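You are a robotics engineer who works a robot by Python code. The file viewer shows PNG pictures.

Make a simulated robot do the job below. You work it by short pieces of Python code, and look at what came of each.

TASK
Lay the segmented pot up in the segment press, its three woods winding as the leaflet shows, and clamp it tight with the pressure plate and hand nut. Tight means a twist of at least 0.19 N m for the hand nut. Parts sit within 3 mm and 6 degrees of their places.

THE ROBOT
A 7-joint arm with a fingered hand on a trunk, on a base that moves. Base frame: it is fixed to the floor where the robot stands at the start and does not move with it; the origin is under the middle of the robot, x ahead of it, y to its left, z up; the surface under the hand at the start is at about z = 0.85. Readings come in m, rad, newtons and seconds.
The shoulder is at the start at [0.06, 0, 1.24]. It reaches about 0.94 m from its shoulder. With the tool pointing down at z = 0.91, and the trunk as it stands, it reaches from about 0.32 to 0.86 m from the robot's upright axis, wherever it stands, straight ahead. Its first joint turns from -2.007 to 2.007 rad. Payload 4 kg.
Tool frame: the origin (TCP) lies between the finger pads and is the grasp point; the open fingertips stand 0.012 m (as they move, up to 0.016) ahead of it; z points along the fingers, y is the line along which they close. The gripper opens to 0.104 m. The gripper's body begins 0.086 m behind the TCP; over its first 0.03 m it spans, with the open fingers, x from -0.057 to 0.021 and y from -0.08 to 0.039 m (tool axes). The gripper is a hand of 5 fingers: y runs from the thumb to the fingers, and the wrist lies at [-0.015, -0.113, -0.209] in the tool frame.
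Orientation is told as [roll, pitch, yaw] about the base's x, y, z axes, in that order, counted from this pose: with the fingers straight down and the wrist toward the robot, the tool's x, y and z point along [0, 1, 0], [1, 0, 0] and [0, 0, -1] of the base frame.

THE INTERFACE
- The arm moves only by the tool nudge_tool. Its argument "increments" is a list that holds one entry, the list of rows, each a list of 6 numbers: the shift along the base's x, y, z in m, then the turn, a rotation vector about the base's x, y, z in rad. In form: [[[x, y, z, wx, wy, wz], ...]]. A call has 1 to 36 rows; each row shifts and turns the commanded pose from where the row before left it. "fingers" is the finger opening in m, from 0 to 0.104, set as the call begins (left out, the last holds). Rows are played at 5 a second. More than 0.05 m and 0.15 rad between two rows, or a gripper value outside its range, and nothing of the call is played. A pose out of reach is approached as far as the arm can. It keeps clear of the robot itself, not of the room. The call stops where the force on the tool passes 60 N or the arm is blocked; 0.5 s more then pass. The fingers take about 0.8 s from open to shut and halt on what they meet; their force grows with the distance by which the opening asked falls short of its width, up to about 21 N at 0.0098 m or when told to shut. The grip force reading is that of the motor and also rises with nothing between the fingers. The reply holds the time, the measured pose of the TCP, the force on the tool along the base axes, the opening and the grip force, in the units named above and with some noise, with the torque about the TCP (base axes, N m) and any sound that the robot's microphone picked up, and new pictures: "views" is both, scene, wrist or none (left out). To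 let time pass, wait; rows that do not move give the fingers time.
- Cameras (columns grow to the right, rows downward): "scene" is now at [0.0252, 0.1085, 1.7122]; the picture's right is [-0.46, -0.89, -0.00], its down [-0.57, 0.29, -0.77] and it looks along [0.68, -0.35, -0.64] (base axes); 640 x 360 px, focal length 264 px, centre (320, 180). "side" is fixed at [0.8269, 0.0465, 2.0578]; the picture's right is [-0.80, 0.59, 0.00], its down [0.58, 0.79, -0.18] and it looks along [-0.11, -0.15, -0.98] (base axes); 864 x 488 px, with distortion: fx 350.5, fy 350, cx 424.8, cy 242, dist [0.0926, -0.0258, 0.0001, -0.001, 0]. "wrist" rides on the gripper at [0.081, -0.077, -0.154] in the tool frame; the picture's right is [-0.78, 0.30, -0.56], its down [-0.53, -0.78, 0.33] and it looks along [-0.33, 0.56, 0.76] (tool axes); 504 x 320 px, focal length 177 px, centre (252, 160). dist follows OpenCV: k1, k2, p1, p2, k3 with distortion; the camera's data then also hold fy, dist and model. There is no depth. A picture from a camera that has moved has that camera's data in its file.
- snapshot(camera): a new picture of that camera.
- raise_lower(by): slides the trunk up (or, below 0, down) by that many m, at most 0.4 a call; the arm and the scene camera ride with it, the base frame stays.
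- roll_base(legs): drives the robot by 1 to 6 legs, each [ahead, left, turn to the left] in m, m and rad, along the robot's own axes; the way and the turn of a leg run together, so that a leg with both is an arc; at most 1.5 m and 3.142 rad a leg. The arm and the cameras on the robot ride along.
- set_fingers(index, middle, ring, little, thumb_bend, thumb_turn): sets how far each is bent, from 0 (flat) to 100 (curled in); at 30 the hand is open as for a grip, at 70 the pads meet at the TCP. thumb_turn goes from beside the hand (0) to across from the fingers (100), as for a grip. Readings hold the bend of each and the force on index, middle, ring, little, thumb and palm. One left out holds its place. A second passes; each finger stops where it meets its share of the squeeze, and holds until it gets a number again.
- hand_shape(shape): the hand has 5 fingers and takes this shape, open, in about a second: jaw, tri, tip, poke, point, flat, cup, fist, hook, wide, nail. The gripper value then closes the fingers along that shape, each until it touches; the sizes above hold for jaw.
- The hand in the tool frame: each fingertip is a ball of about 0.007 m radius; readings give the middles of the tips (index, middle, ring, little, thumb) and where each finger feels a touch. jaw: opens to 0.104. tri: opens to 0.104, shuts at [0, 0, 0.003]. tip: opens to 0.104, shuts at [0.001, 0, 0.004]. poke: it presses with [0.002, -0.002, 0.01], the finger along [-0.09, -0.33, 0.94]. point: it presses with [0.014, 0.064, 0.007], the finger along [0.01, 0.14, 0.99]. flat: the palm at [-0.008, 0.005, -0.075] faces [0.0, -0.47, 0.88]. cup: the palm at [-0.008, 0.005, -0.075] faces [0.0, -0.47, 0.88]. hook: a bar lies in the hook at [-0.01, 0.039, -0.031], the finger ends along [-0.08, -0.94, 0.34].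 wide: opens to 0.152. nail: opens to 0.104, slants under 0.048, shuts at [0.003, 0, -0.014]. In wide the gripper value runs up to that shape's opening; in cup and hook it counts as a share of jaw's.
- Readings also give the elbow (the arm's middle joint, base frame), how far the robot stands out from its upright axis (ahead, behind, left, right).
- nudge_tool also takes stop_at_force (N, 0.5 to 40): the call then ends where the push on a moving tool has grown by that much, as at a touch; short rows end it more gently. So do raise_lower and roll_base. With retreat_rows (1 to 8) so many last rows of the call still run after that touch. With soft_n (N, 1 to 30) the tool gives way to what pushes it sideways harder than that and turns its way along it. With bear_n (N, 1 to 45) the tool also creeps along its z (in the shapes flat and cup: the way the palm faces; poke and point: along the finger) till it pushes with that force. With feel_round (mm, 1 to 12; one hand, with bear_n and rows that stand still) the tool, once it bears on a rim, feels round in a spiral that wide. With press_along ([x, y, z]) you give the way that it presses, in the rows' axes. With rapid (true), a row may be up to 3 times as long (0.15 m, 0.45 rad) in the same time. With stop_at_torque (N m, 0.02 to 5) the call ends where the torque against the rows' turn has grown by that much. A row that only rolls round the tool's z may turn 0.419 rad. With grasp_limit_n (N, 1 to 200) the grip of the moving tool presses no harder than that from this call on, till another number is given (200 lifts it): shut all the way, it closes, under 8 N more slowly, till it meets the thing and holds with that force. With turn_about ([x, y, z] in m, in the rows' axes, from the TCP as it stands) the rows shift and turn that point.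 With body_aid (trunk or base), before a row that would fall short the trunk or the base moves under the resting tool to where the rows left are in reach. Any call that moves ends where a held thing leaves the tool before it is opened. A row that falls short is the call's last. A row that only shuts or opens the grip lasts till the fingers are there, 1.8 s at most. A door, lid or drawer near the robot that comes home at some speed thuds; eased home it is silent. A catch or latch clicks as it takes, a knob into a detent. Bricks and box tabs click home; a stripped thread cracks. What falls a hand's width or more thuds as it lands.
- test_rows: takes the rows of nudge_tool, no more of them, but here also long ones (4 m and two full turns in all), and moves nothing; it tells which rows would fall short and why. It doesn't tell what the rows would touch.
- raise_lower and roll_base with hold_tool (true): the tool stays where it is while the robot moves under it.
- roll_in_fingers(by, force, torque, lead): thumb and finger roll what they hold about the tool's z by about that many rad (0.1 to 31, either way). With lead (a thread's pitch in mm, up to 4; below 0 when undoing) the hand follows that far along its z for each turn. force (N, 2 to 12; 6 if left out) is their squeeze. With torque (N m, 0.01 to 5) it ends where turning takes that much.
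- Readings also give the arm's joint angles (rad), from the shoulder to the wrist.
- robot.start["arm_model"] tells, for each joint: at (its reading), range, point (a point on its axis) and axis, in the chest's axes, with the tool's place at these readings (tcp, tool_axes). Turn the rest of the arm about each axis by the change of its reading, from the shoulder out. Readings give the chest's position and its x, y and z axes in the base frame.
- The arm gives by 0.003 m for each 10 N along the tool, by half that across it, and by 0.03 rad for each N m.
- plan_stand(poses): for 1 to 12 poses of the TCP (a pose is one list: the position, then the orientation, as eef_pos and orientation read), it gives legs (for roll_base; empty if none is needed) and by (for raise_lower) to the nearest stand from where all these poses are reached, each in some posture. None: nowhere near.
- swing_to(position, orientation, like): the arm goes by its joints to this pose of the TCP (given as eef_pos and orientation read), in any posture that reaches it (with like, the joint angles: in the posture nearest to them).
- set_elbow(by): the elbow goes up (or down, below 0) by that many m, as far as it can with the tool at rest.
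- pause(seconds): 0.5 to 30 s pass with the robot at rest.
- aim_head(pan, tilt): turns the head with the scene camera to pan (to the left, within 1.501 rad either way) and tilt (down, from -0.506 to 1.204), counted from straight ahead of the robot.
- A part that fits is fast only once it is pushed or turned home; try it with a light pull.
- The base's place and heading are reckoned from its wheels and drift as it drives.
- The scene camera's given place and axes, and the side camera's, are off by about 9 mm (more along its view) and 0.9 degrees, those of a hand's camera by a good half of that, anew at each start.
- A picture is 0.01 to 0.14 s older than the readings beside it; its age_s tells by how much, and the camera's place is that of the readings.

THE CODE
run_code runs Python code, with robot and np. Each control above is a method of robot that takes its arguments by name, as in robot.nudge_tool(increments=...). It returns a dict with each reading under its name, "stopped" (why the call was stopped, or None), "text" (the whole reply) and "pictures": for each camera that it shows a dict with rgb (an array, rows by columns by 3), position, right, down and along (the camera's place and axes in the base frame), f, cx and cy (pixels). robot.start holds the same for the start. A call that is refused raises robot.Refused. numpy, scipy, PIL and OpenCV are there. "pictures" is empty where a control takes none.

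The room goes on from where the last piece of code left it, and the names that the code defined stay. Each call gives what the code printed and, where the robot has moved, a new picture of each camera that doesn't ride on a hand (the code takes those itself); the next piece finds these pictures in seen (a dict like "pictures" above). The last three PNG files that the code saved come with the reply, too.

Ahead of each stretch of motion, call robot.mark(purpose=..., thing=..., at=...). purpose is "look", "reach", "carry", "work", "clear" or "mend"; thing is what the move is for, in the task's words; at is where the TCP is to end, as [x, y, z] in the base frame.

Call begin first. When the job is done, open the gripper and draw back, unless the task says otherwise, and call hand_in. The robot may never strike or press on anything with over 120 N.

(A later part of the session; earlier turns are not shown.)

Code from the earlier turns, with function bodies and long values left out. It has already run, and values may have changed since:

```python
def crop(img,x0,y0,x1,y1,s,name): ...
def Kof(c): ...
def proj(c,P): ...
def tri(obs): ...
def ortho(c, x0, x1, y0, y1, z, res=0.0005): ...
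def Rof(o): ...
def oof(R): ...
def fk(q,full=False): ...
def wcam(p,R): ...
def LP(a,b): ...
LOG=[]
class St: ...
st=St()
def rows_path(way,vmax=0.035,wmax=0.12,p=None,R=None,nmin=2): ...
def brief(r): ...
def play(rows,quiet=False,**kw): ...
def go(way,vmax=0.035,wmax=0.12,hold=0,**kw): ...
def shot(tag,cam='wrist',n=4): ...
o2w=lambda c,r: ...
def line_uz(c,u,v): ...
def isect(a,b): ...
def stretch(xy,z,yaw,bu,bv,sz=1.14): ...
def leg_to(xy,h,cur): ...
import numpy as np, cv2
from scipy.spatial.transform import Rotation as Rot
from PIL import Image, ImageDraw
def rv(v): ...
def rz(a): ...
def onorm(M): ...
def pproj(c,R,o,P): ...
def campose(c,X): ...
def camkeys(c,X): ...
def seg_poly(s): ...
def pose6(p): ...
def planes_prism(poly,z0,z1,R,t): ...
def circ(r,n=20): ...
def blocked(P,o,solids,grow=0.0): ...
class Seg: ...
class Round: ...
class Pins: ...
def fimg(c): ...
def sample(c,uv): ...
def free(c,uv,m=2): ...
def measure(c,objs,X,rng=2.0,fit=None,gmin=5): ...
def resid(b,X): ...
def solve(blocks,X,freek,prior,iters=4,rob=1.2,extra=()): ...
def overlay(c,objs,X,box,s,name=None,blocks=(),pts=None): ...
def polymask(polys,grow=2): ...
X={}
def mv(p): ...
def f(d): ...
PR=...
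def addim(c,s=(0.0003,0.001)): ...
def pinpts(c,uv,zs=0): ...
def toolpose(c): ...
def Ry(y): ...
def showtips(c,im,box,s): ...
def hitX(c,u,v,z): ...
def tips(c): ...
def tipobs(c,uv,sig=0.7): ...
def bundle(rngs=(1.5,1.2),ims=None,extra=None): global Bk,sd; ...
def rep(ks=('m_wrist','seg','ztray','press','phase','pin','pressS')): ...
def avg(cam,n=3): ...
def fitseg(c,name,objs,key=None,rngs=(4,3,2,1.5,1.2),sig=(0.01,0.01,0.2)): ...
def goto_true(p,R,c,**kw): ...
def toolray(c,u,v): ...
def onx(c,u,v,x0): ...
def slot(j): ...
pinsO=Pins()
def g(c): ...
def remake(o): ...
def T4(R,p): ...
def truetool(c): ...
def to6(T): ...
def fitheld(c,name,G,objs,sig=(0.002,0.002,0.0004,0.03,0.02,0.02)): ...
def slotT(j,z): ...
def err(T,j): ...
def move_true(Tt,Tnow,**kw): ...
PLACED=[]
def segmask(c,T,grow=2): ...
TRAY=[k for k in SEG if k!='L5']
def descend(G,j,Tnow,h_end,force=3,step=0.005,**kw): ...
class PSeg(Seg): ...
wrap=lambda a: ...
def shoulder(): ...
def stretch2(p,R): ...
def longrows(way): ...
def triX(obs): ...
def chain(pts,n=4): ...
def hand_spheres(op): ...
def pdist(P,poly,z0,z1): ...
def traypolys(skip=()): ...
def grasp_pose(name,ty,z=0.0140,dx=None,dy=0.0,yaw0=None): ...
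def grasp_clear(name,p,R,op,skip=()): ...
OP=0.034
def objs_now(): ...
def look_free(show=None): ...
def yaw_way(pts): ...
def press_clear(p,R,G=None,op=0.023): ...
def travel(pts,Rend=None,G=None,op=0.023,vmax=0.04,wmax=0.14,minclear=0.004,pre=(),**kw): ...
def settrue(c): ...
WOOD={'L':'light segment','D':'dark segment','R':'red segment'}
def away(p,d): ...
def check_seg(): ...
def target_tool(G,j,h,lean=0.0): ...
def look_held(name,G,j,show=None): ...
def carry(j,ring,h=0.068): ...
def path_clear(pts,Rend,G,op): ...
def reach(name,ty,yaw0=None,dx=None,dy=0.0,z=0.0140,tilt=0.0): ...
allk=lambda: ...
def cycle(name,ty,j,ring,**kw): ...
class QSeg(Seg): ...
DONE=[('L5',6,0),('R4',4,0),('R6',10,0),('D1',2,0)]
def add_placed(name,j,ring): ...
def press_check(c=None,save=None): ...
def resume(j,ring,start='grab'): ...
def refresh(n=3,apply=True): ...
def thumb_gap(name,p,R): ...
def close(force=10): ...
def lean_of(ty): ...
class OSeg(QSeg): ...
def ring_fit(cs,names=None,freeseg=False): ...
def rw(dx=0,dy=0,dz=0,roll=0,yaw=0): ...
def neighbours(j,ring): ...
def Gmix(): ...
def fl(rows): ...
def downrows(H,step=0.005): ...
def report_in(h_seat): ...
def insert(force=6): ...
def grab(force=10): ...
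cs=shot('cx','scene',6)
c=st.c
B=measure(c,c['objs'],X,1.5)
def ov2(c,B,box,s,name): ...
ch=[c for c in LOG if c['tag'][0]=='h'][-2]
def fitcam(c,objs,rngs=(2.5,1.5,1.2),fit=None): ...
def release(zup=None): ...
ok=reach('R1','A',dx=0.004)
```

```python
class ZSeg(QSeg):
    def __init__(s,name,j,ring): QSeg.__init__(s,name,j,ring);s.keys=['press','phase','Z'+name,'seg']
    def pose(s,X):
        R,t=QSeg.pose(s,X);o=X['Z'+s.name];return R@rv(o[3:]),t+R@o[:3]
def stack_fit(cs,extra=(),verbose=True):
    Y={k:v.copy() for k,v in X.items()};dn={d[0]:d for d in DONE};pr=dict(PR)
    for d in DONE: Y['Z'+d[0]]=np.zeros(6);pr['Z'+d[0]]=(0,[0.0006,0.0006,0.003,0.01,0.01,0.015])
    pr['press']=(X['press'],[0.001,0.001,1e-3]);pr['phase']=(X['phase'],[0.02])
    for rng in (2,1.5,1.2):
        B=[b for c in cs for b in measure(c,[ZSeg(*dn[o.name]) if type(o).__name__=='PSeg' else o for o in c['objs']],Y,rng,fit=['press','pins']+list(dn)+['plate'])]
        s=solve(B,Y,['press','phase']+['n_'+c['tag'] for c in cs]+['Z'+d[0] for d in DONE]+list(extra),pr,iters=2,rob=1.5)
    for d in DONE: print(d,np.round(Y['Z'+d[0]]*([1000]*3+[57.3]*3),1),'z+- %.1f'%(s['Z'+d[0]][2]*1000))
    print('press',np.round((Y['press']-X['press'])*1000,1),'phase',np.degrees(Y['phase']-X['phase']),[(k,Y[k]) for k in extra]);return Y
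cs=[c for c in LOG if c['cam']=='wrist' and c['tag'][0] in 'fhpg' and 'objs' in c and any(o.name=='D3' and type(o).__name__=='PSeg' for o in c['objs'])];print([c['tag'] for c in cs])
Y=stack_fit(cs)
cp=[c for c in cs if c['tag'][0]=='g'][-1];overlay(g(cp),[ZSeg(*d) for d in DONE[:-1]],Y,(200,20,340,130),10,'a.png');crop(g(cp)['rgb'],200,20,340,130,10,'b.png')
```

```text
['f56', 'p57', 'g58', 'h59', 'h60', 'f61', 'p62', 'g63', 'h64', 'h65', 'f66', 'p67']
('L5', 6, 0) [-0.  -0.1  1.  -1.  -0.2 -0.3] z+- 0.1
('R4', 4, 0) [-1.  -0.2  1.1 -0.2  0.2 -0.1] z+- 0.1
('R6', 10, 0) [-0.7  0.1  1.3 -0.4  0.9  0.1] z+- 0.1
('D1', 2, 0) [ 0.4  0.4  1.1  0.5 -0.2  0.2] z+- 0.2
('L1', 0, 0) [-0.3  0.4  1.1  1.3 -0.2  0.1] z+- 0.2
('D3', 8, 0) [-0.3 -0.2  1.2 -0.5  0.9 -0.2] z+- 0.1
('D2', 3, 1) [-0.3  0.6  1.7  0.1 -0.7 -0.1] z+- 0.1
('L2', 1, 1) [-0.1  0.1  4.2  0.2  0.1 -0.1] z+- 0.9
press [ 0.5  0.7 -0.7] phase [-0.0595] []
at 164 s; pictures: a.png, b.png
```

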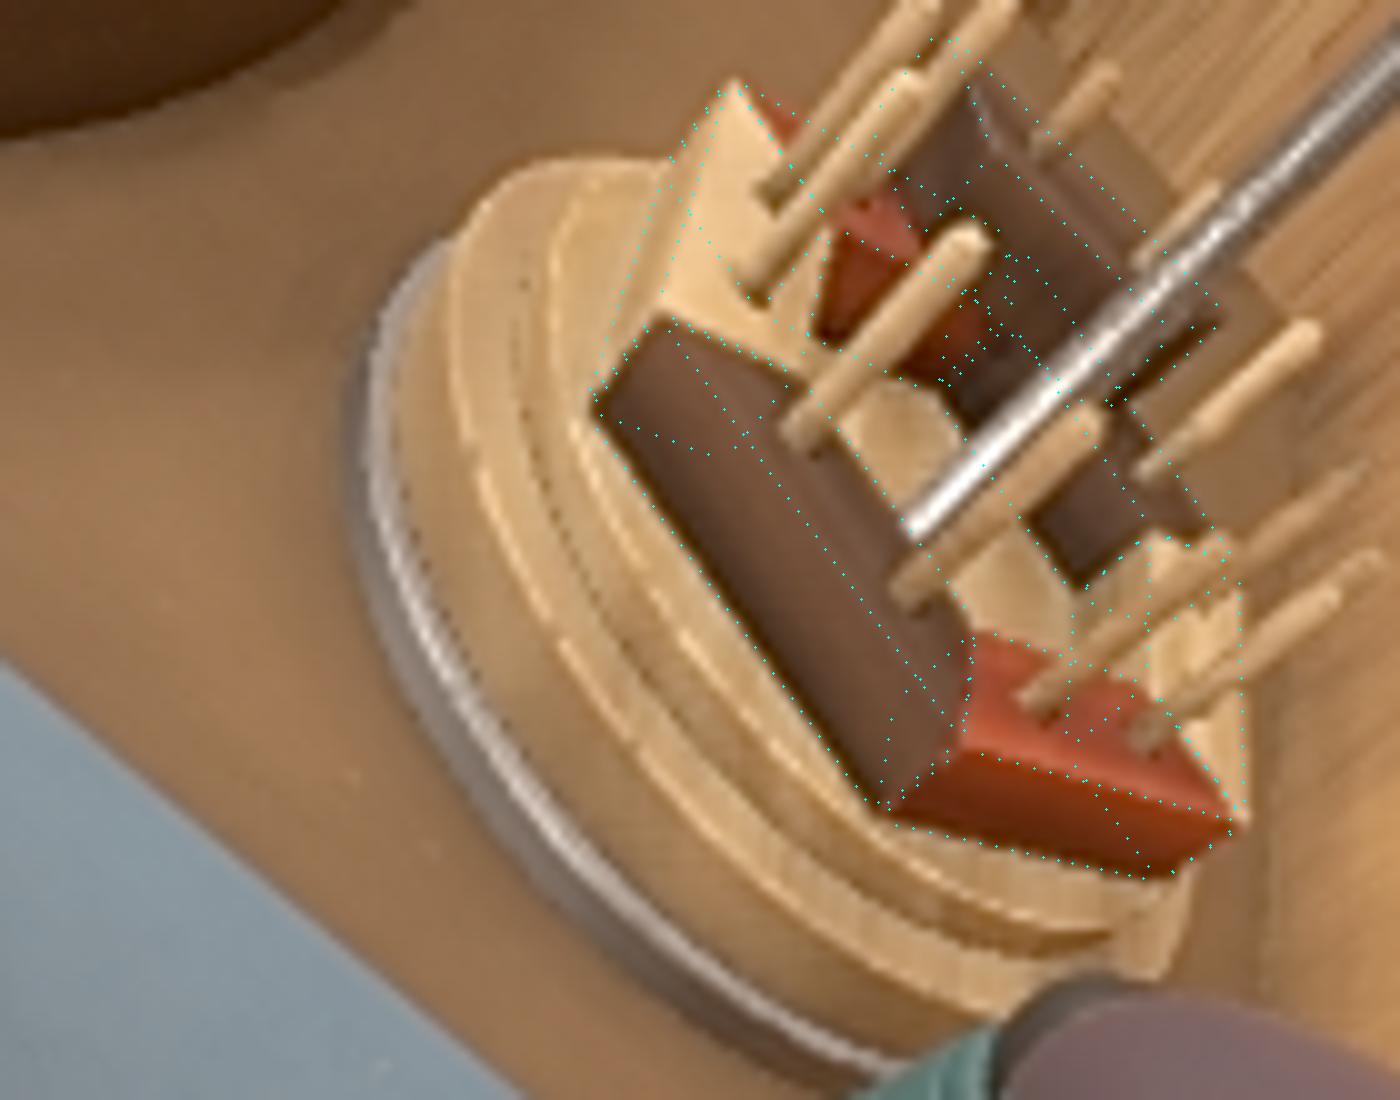

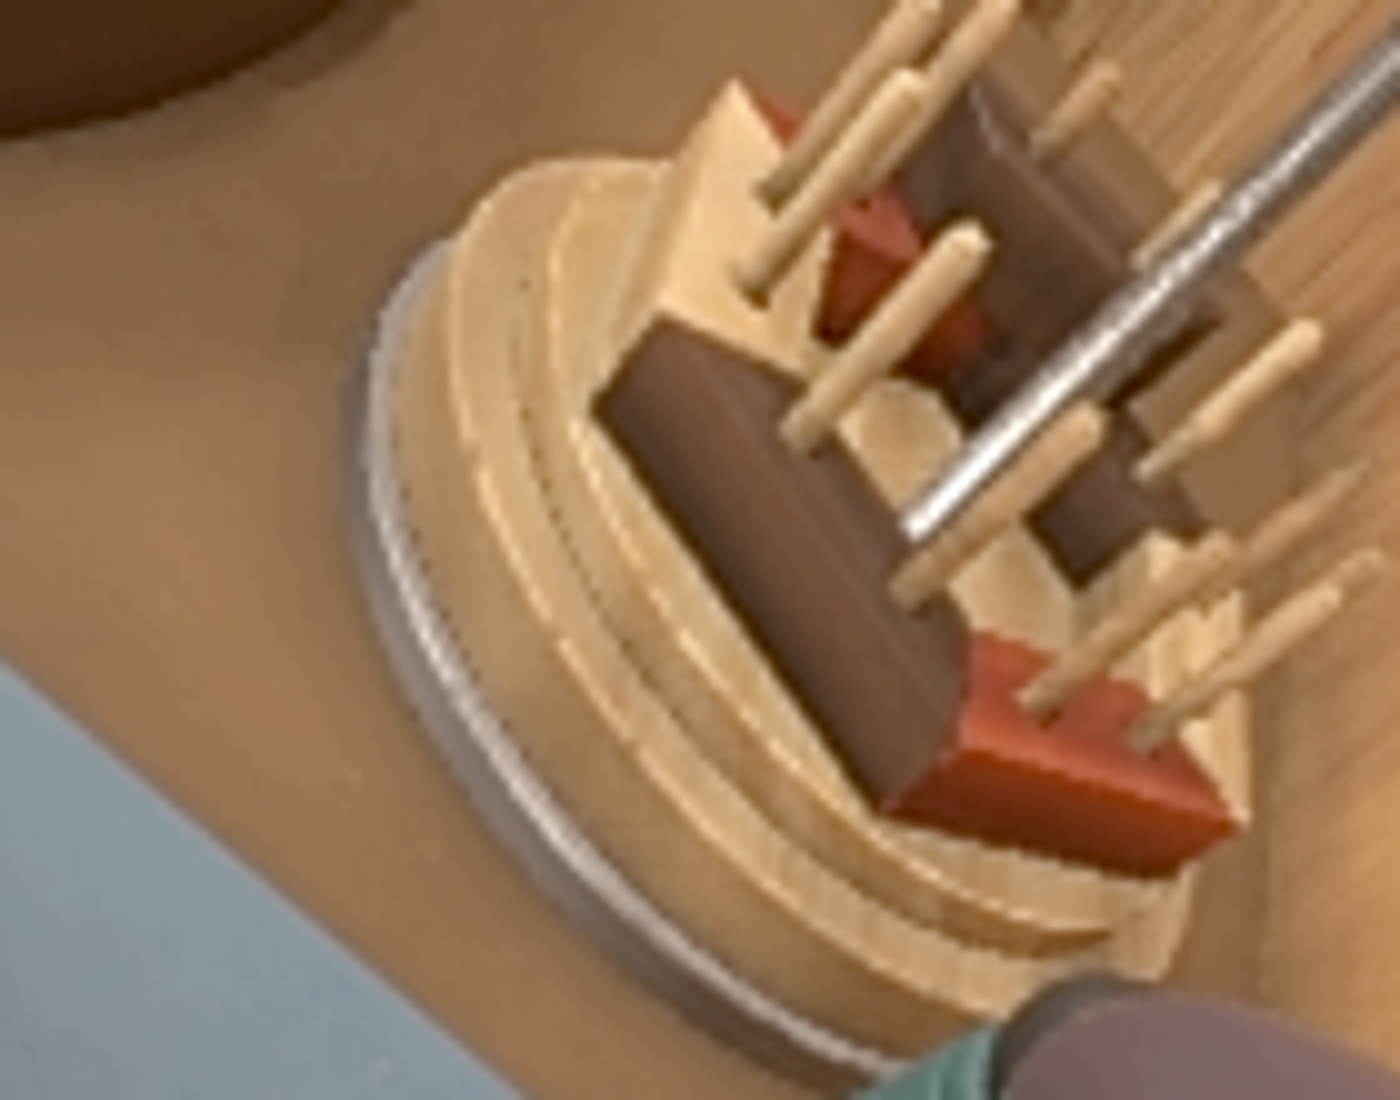

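```python
zseat=lambda ring:0.0005+0.0185*ring
def _qpose(s,X):
    th=X['phase'][0]-np.pi/12+s.j*np.pi/6;r=X['pin'][0]*np.cos(np.pi/12);return rz(th-np.pi/2),X['press']+[r*np.cos(th),r*np.sin(th),zseat(s.ring)]
QSeg.pose=_qpose
X['press'][:2]+=[0.0004,0.0006]
def resetP():
    for nm,j,rg in DONE: X['P'+nm]=to6(slotT(j,X['press'][2]+zseat(rg)))
def add_placed(name,j,ring): DONE.append((name,j,ring));resetP();PLACED.append(PSeg(name,'P'+name))
resetP()
def insert(force=6):
    name,ty=st.gp['name'],st.gp['ty'];G=Gmix();nb=neighbours(st.j,st.ring);S_=slotT(st.j,0);ax,ay=S_[:3,0],S_[:3,1]
    seat=zseat(st.ring);Tn=st.true;T1=target_tool(G,st.j,0.058,lean_of(ty));d=T1[:3,3]-Tn[:3,3];w=Rot.from_matrix(T1[:3,:3]@Tn[:3,:3].T).as_rotvec()
    rows=[[d[0]*.6,d[1]*.6,d[2]*.4,*(w*.6)],[d[0]*.4,d[1]*.4,d[2]*.6,*(w*.4)]]+[[0,0,-0.003,0,0,0]]*3
    b=(-ax*nb[0]*0.0007+ay*0.0004) if len(nb)==1 else (ay*0.0005 if nb else np.zeros(3))
    rows+=[[b[0]/2,b[1]/2,-0.004,0,0,0]]*2     # now at 41 mm
    if len(nb)==2:
        r=play(fl(rows)+[[0.]*6]*2,stop_at_force=force)
        if r['stopped']: return report_in(seat)
        F=np.array(r['mean force']);fx,fy=F@ax,F@ay;sx=fx/2400+(0.0003*np.sign(fx) if abs(fx)>0.5 else 0);sy=np.clip((fy+0.8)/2400,-0.001,0.0012);print('   side force',round(fx,1),round(fy,1),'shift',round(sx*1000,1),round(sy*1000,1))
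        b=ax*sx+ay*sy;rows=[[b[0],b[1],-0.001,0,0,0]]+downrows(0.006,0.003)+downrows(0.034-seat+0.0005)
    else: rows+=downrows(0.041-seat+0.0005)
    r=play(fl(rows),stop_at_force=force)
    return report_in(seat)
resume(11,1)
```

```text
clearance {} thumb to own 11.3, to plate 80.1
t 165.7 pos [0.9271, -0.0162, 0.8821] ori [0.0, -0.004, -1.992] F [0.1, 0.9, 0.1] T [-0.01, 0.03, -0.02] w 0.0351 gf 0.0 ff [0.0, 0.0, 0.0, 0.0, 0.1, 0.0] stop None
t 167.0 pos [0.927, -0.0162, 0.8819] ori [0.0, -0.004, -1.992] F [0.2, -0.1, 0.5] T [-0.01, 0.0, 0.0] w 0.0214 gf 9.7 ff [4.2, 4.4, 0.0, 0.0, 8.5, 0.0] stop None
   touch [[0.0074, 0.0123, 0.0041], [-0.0087, 0.0116, 0.0041], None, None, [0.0003, -0.0133, 0.0027]]
   in hand [ 3.6 -0.5 13.8] turn 0.2 res 0.23 holes 2
  rows 12 press clearance 10.4 mm max u 1.007 every row is in reach
t 170.1 pos [1.031, 0.2194, 0.9683] ori [0.001, 0.0, -0.719] F [-0.4, 1.1, 0.3] T [-0.04, -0.02, 0.0] w 0.021 gf 10.0 ff [4.7, 4.3, 0.0, 0.0, 9.0, 0.1] stop None
  holes off (along,out) mm [[-0.05, -0.67], [-0.05, -0.14]] bottom over base 67.2 yaw -1.08 tilt [ 0.51 -0.02]
  cam corr [ 0.   0.1 -0.2  0.8  1.1 -0. ] in hand [ 3.9 -1.1 13.7] holes seen 2 res 0.16 pins 0.22 tool-cmd [-3.1 -0.8 -1.9]
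t 172.8 pos [1.0305, 0.2182, 0.9354] ori [0.001, 0.002, -0.699] F [-0.5, 0.2, -0.6] T [0.01, -0.05, -0.07] w 0.021 gf 10.1 ff [4.4, 4.1, 0.0, 0.1, 9.5, 0.0] stop stopped in row 11: the force on the tool changed by as much as was asked; the commanded pose now lies on the row's line, as far along as the tool got
  holes off (along,out) mm [[0.18, 2.4], [0.21, 2.31]] bottom over base 33.9 yaw 0.20 tilt [-0.91  2.6 ]
  cam corr [-0.1 -0.3  0.9  0.8  0.7 -0.4] in hand [ 3.4  0.6 13.3] holes seen 1 res 0.16 pins 0.17 tool-cmd [-0.2 -0.9 -0.5]
   hand says height 33.6 (seat 19.0)
HALT at insert
at 173 s; pictures: scene, side, b.png, c.png
```

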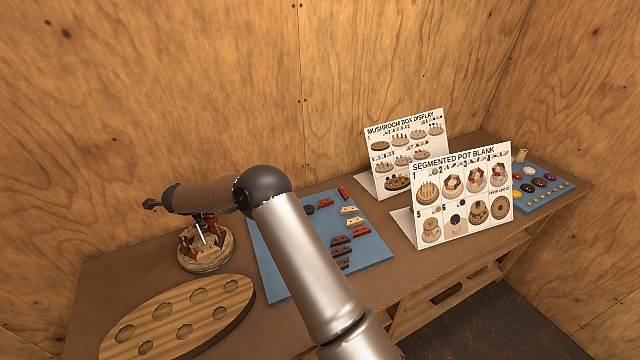

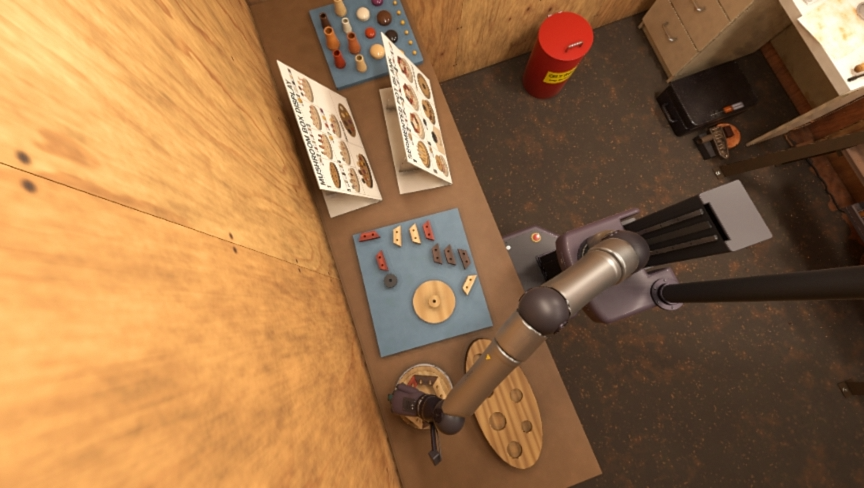

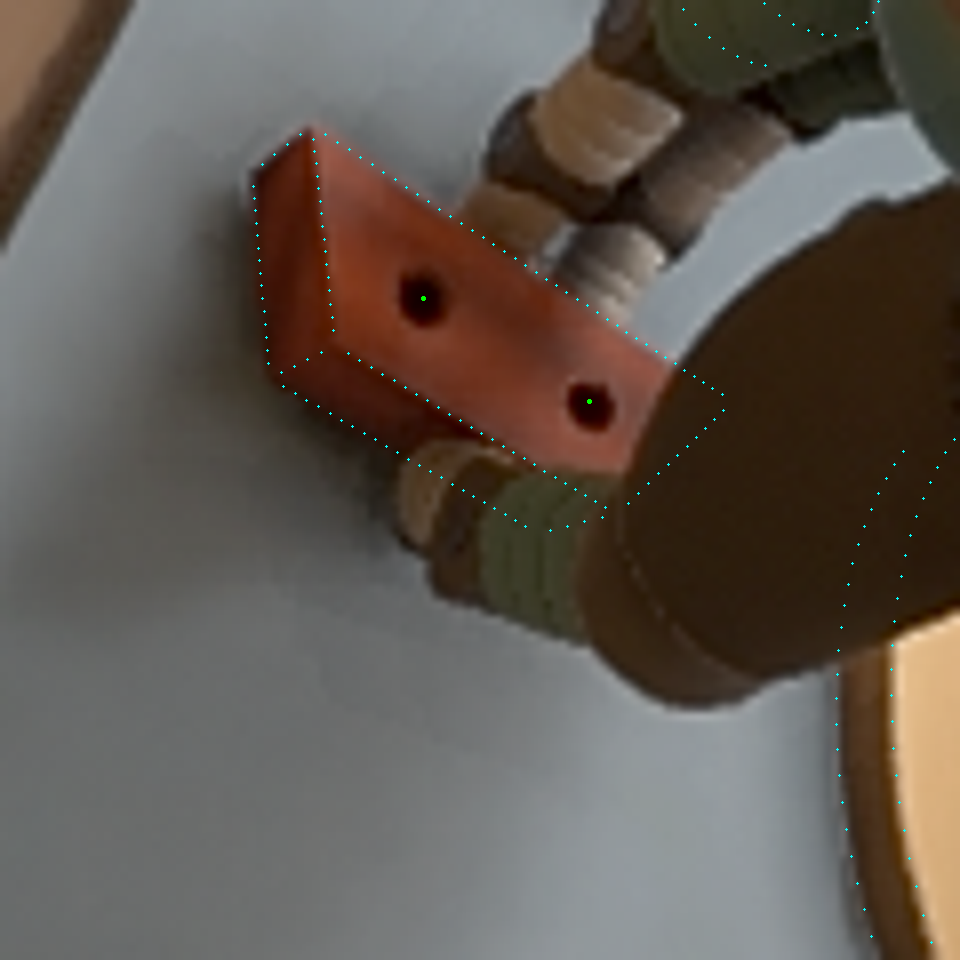

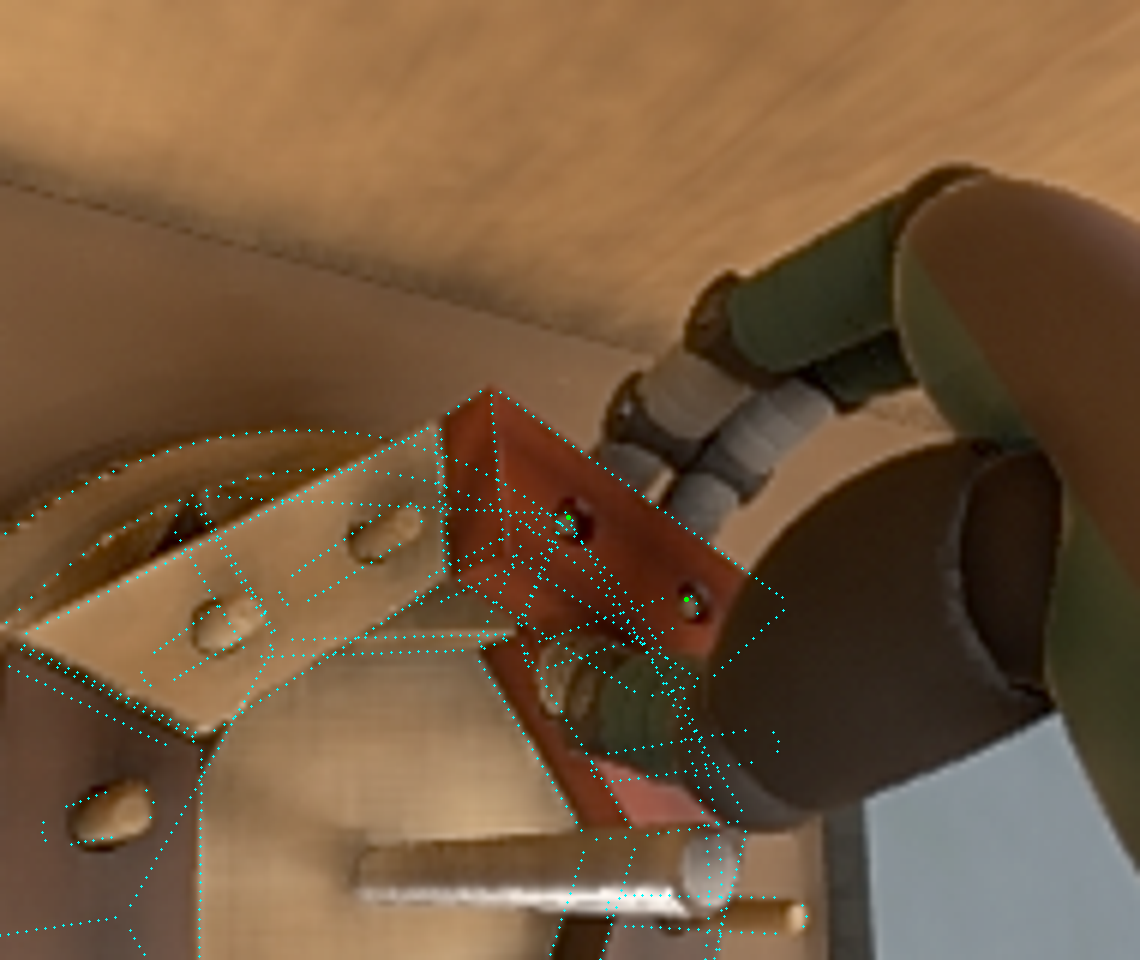

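```python
robot.mark(purpose='mend',thing='red segment',at=[1.031,0.219,0.919])
S_=slotT(11,0);ax,ay=S_[:3,0],S_[:3,1];Z=np.array([0,0,1.])
def srow(a=0,o=0,z=0,dip=0):
    """a along the slot, o outward; dip: degrees by which the slot's +x end goes down"""
    return [float(v) for v in (*(ax*a+ay*o+Z*z),*(ay*np.radians(dip)))]
print(rv(ay*0.1)@ax)
rows=[srow(0.0006,0.0002,0.0015,-0.5),srow(0.0008,0.0003,0,-0.5),srow(z=-0.002),srow(z=-0.003),srow(z=-0.003),srow(-0.0006,0,-0.004,0.5),srow(-0.0007,0.0002,-0.004,0.5),srow(z=-0.0025)]
r=play(rows,stop_at_force=5);report_in(zseat(1));print(r['touch'])
```

```text
[-0.6549 -0.7491 -0.0998]
t 174.9 pos [1.0313, 0.2184, 0.9206] ori [0.003, 0.003, -0.699] F [0.0, 2.8, 1.4] T [0.0, 0.03, -0.01] w 0.021 gf 9.8 ff [4.3, 4.2, 0.0, 0.0, 10.0, 0.0] stop None
  holes off (along,out) mm [[-1.27, 2.75], [-1.26, 1.99]] bottom over base 19.9 yaw 1.57 tilt [2.5  0.15]
  cam corr [ 0.3 -0.6 -0.3  0.1  2.4 -0.3] in hand [ 5.3  0.6 13.6] holes seen 0 res 0.27 pins 0.19 tool-cmd [-0.9 -0.8  2.8]
   hand says height 19.8 (seat 19.0)
[[0.0077, 0.0109, 0.0031], [-0.0088, 0.0115, 0.0036], None, None, [0.0003, -0.0141, 0.0028]]
at 175 s; pictures: scene, side, c.png
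```

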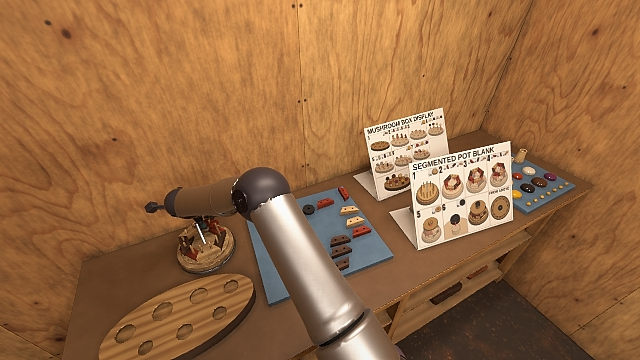

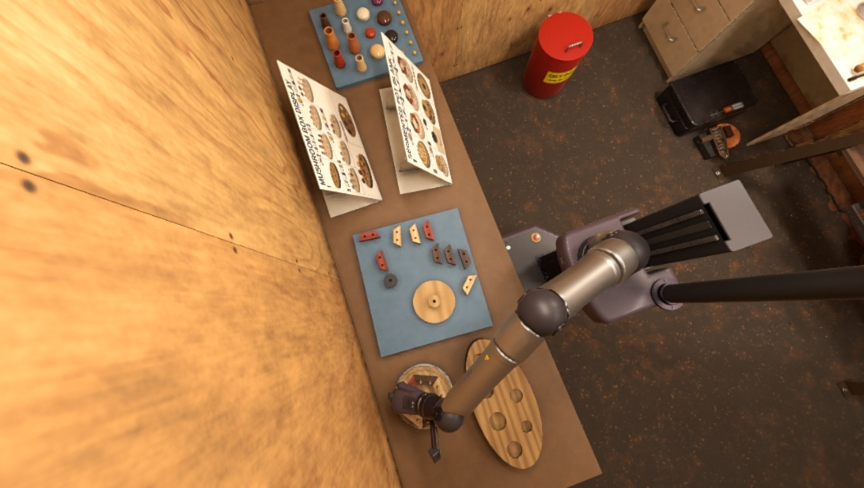

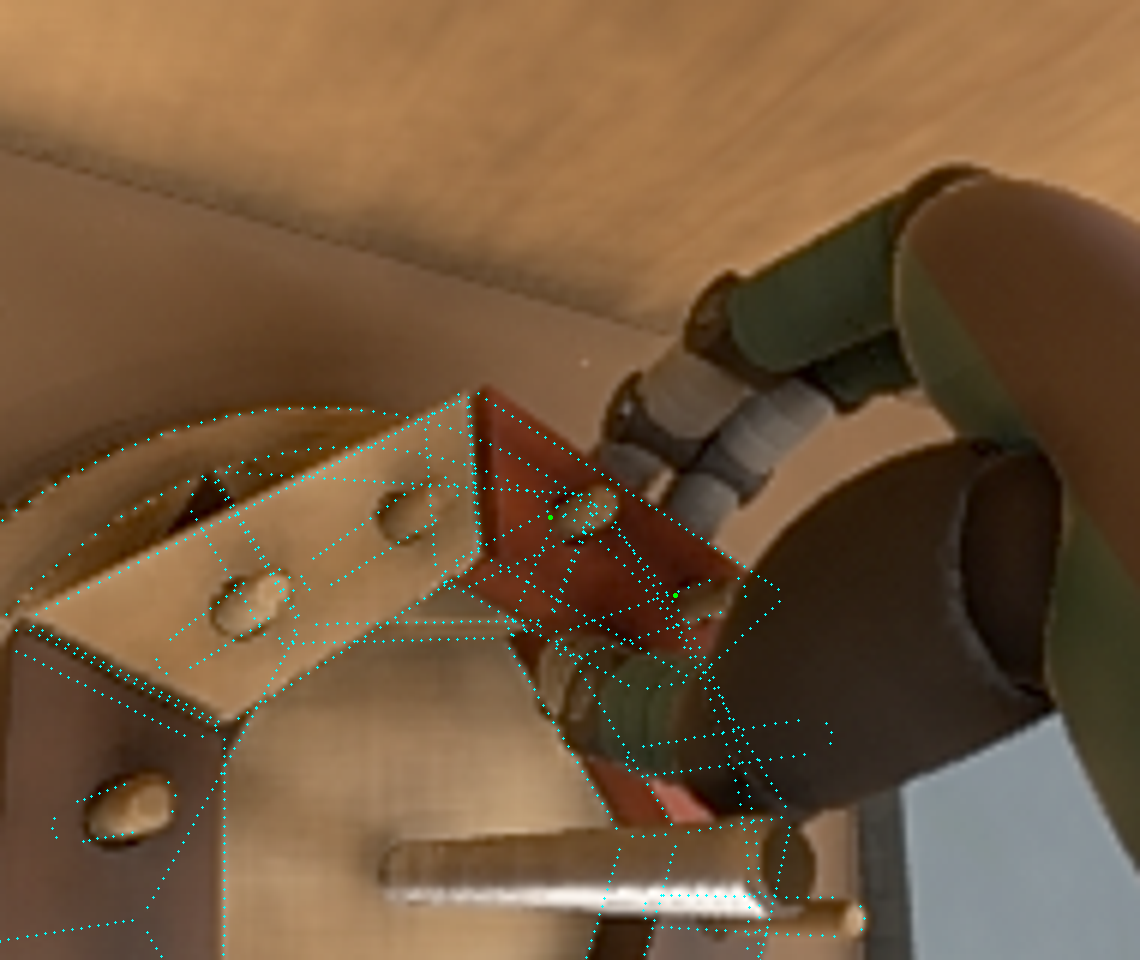

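```python
robot.mark(purpose='carry',thing='red segment',at=[1.031,0.219,0.918])
r=play([srow(-0.0005,0,-0.0015),srow(-0.0005,0,-0.0015)],stop_at_force=4)
st.true[:3,3]+=-0.001*ax-0.003*Z
print(release())
```

```text
t 175.6 pos [1.0335, 0.2181, 0.9184] ori [0.003, 0.001, -0.699] F [-2.4, 0.4, 2.5] T [-0.04, -0.02, -0.04] w 0.021 gf 9.4 ff [5.9, 5.5, 0.0, 0.0, 10.3, 0.0] stop None
t 177.4 pos [1.0326, 0.2183, 1.0002] ori [0.005, 0.003, -0.698] F [1.1, -0.2, 0.0] T [0.0, 0.0, 0.0] w 0.0339 gf 0.0 ff [0.0, 0.1, 0.0, 0.0, 0.0, 0.0] stop None
   placed off mm/deg [ 1.1  0.1 -0.   0.2  0.1  1.2] res 0.13 pts 78
True
at 177 s; pictures: scene, side, c.png
```

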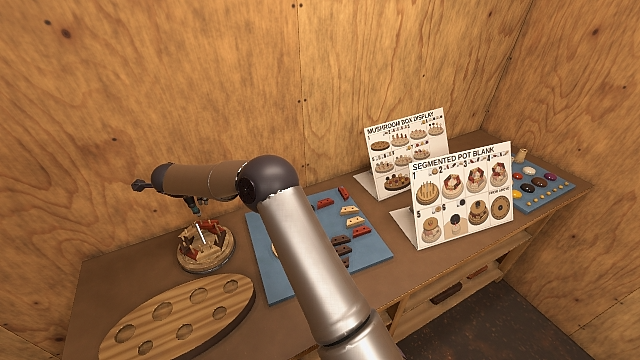

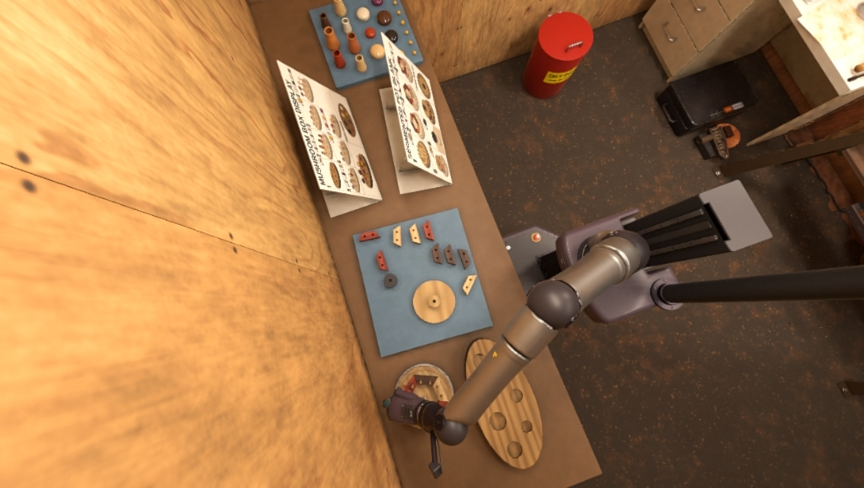

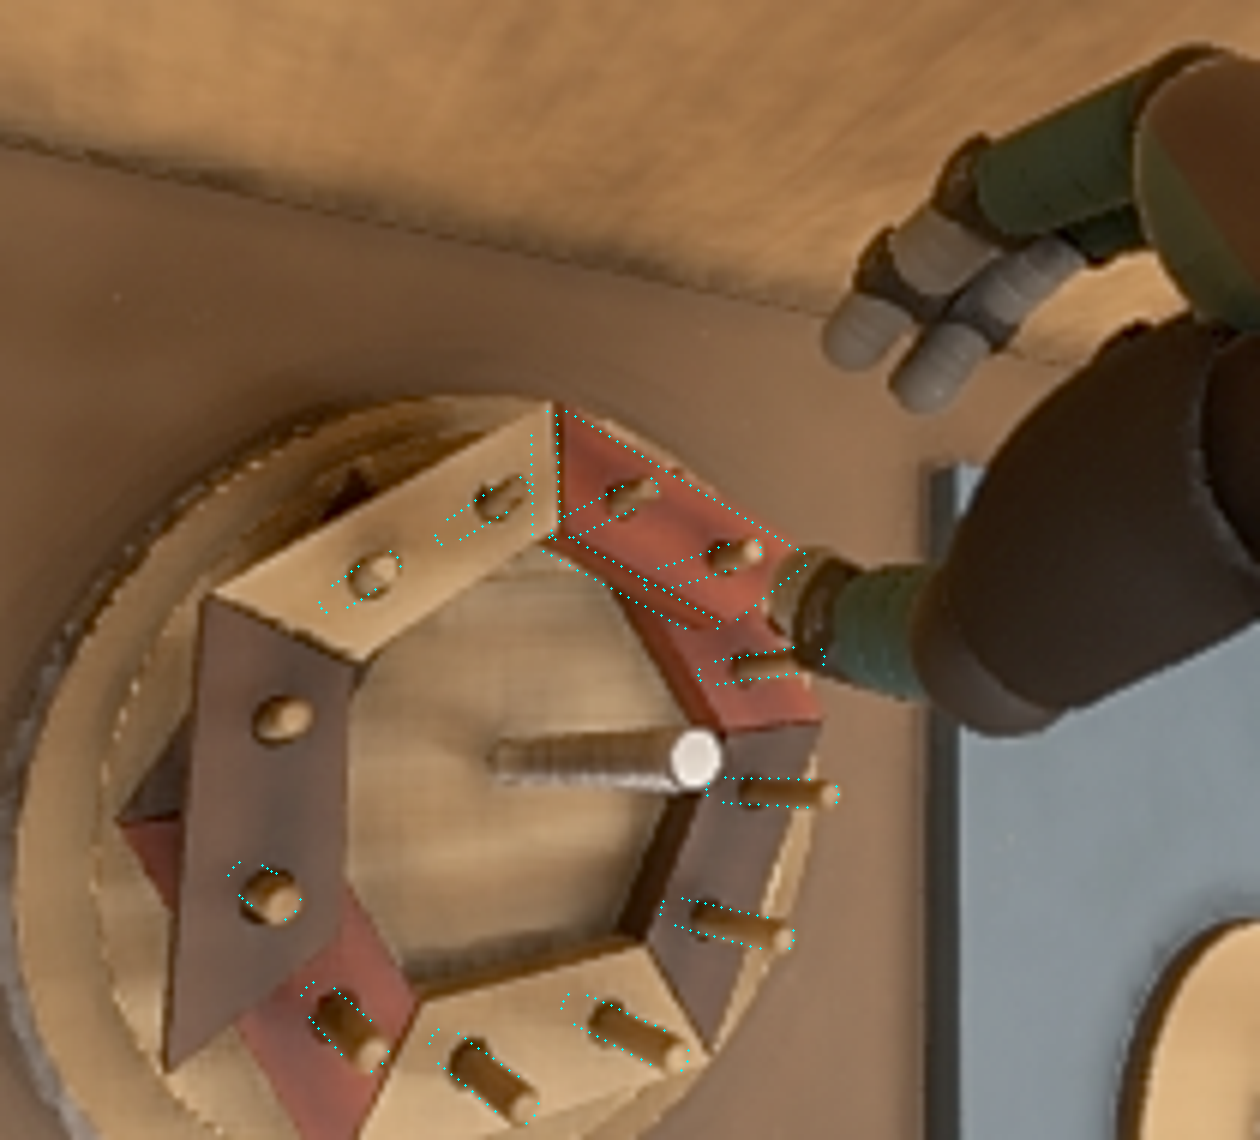

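```python
import inspect
cs_=shot('sx','side',4)
crop(cs_['rgb'].astype(np.uint8),380,200,620,450,4,'a.png')
for k in TRAY: print(k,np.round(X[k],4))
print(st.true, st.yaw)
```

```text
R2 [ 0.8532 -0.1722  2.8424]
R3 [ 0.8356 -0.2697  1.1218]
L3 [ 0.7594 -0.2114  2.5484]
L4 [ 0.7078 -0.1807  2.765 ]
D4 [ 0.6886 -0.0805  2.6858]
R5 [ 0.6631 -0.1632  2.7636]
D5 [ 0.6561 -0.0508  2.765 ]
D6 [ 0.6191 -0.0125 -0.31  ]
L6 [0.6628 0.063  2.036 ]
[[ 0.6424  0.7663  0.0012  1.0312]
 [ 0.7663 -0.6424  0.0022  0.2173]
 [ 0.0025 -0.0005 -1.      1.0001]
 [ 0.      0.      0.      1.    ]] -0.697680069806002
at 177 s; pictures: a.png
```

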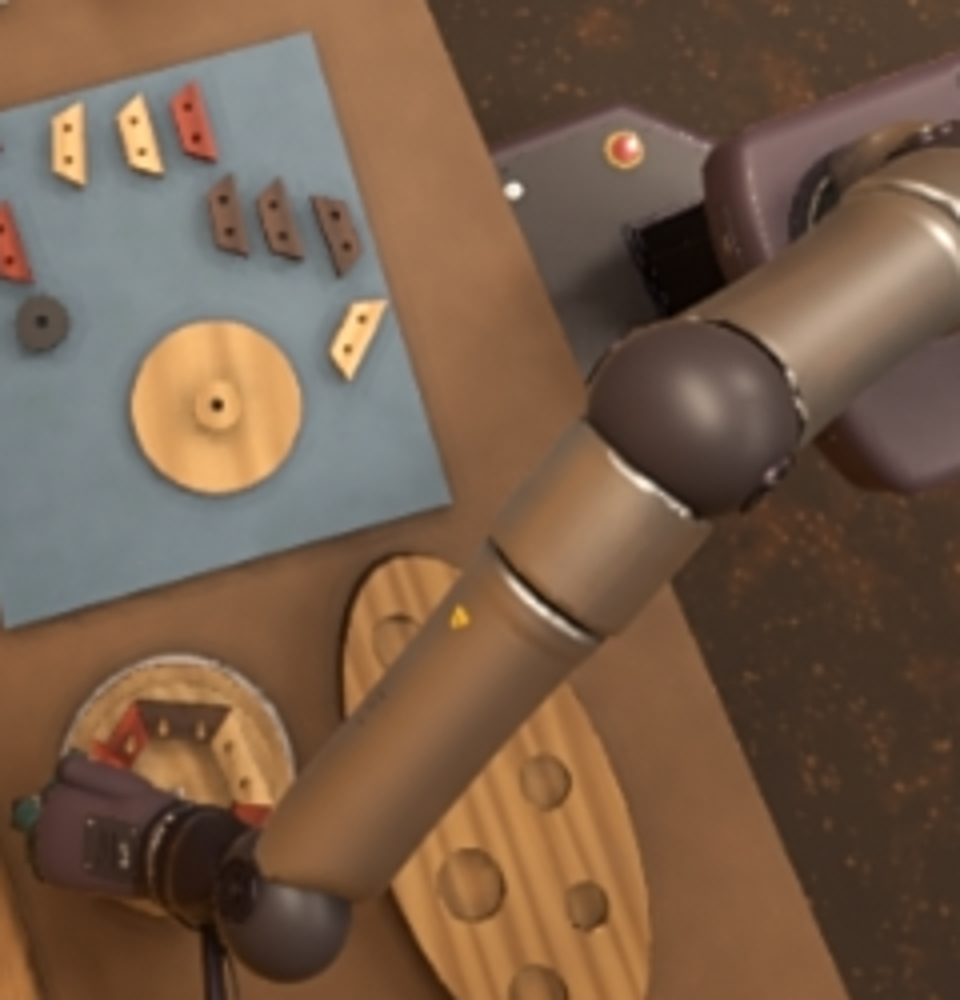

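```python
def insert(force=6):
    global ax,ay
    name,ty=st.gp['name'],st.gp['ty'];G=Gmix();nb=neighbours(st.j,st.ring);S_=slotT(st.j,0);ax,ay=S_[:3,0],S_[:3,1]
    seat=zseat(st.ring);Tn=st.true;T1=target_tool(G,st.j,0.058,lean_of(ty));d=T1[:3,3]-Tn[:3,3];w=Rot.from_matrix(T1[:3,:3]@Tn[:3,:3].T).as_rotvec()
    rows=[[d[0]*.6,d[1]*.6,d[2]*.4,*(w*.6)],[d[0]*.4,d[1]*.4,d[2]*.6,*(w*.4)]]+[[0,0,-0.003,0,0,0]]*3
    if len(nb)==2:
        b=ay*0.0006;rows+=[[b[0]/2,b[1]/2,-0.004,0,0,0]]*2     # now at 41 mm
        r=play(fl(rows)+[[0.]*6]*2,stop_at_force=force)
        if r['stopped']: return report_in(seat)
        F=np.array(r['mean force']);fx,fy=F@ax,F@ay;sx=fx/2400+(0.0003*np.sign(fx) if abs(fx)>0.5 else 0);sy=np.clip((fy+1.2)/2400,-0.001,0.0014);print('   side force',round(fx,1),round(fy,1),'shift',round(sx*1000,1),round(sy*1000,1))
        b=ax*sx+ay*sy;rows=[[b[0],b[1],-0.001,0,0,0]]+downrows(0.006,0.003)+downrows(0.034-seat+0.0005);force=4
    else:
        s=nb[0];rows+=[srow(-s*0.00065,0.0003,-0.004,s*0.3)]*2+downrows(0.009,0.0045)+[srow(s*0.0007,0,-0.004,-s*0.3)]*2+downrows(0.024-seat+0.0005)
    r=play(fl(rows),stop_at_force=force)
    return report_in(seat)
cycle('D4','B',9,1,dy=-0.003)
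```

```text
rows 14 press clearance 22.9 mm max u 0.985 every row is in reach
t 180.9 pos [0.6914, -0.0868, 0.9158] ori [-0.002, 0.002, -0.455] F [-0.2, 0.4, -0.3] T [0.04, 0.01, 0.02] w 0.0339 gf 0.1 ff [0.1, 0.0, 0.1, 0.0, 0.1, 0.0] stop None
  elbow [0.4445, 0.0721, 1.4222] joints [0.654, 0.613, 0.127, 1.991, -1.22, -0.175, 0.866]
   D4 moved mm/deg [ 0.1  0.2 -0.1] res 0.07 holes 1 edge pts 86 cam corr [-0.8 -0.3 -0.   1.7 -1.9  0. ] tool-cmd [-0.8 -1.4  2.8]
   clearance {'thumb-D5': np.float64(-3.1)} thumb to own 8.0, to D5 8.2
   entry -0.1 end 4.1
t 183.5 pos [0.6936, -0.0867, 0.8801] ori [-0.002, 0.001, -0.46] F [-0.3, -0.8, 0.2] T [0.0, -0.01, 0.02] w 0.0339 gf 0.0 ff [0.2, 0.1, 0.0, 0.0, 0.1, 0.0] stop None
t 184.8 pos [0.6936, -0.0865, 0.8799] ori [-0.002, 0.001, -0.46] F [0.1, 0.1, -0.1] T [-0.01, -0.04, 0.02] w 0.0213 gf 9.9 ff [5.0, 3.8, 0.0, 0.0, 8.7, 0.0] stop None
   touch [[0.0093, 0.0124, 0.004], [-0.0079, 0.0129, 0.0043], None, None, [0.0001, -0.0132, 0.0022]]
   in hand [ 2.7 -0.3 12.3] turn -1.5 res 0.24 holes 2
   neighbour D5 [-1.7  0.5 -1.9] 0.10
  rows 16 press clearance 8.2 mm max u 0.912 every row is in reach
t 188.7 pos [0.9857, 0.2058, 0.9688] ori [0.001, -0.02, 1.348] F [0.0, 0.7, 0.7] T [-0.04, -0.03, 0.0] w 0.0206 gf 9.7 ff [4.6, 4.4, 0.0, 0.0, 8.7, 0.0] stop None
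  holes off (along,out) mm [[0.95, 0.48], [0.95, 0.21]] bottom over base 68.4 yaw 0.57 tilt [0.18 0.35]
  cam corr [-0.7 -0.2  1.   0.  -1.   0.3] in hand [ 2.7 -1.1 12.3] holes seen 2 res 0.09 pins 0.21 tool-cmd [-1.2 -0.1  1.5]
t 191.8 pos [0.9863, 0.2056, 0.9196] ori [0.003, -0.036, 1.338] F [-0.3, 0.0, 2.4] T [-0.05, 0.04, -0.01] w 0.0207 gf 10.2 ff [4.9, 4.1, 0.0, 0.0, 12.7, 0.0] stop None
  holes off (along,out) mm [[-0.92, -0.26], [-0.92, -0.12]] bottom over base 20.0 yaw -0.28 tilt [-1.22  0.32]
  cam corr [-1.2  0.1  0.  -0.5 -0.9 -0.9] in hand [ 2.5 -1.2 12.3] holes seen 0 res 0.12 pins 0.18 tool-cmd [-0.5  0.6  3. ]
   hand says height 19.9 (seat 19.0)
t 194.4 pos [0.9851, 0.2025, 0.9834] ori [0.003, -0.036, 1.34] F [-0.2, 0.1, -0.6] T [0.01, 0.0, -0.04] w 0.0349 gf 0.0 ff [0.1, 0.0, 0.1, 0.0, 0.0, 0.0] stop None
   placed off mm/deg [-0.2 -0.2 -0.4  0.1 -0.7  0.3] res 0.06 pts 81
done D4
at 194 s; pictures: scene, side, a.png, b.png, c.png
```

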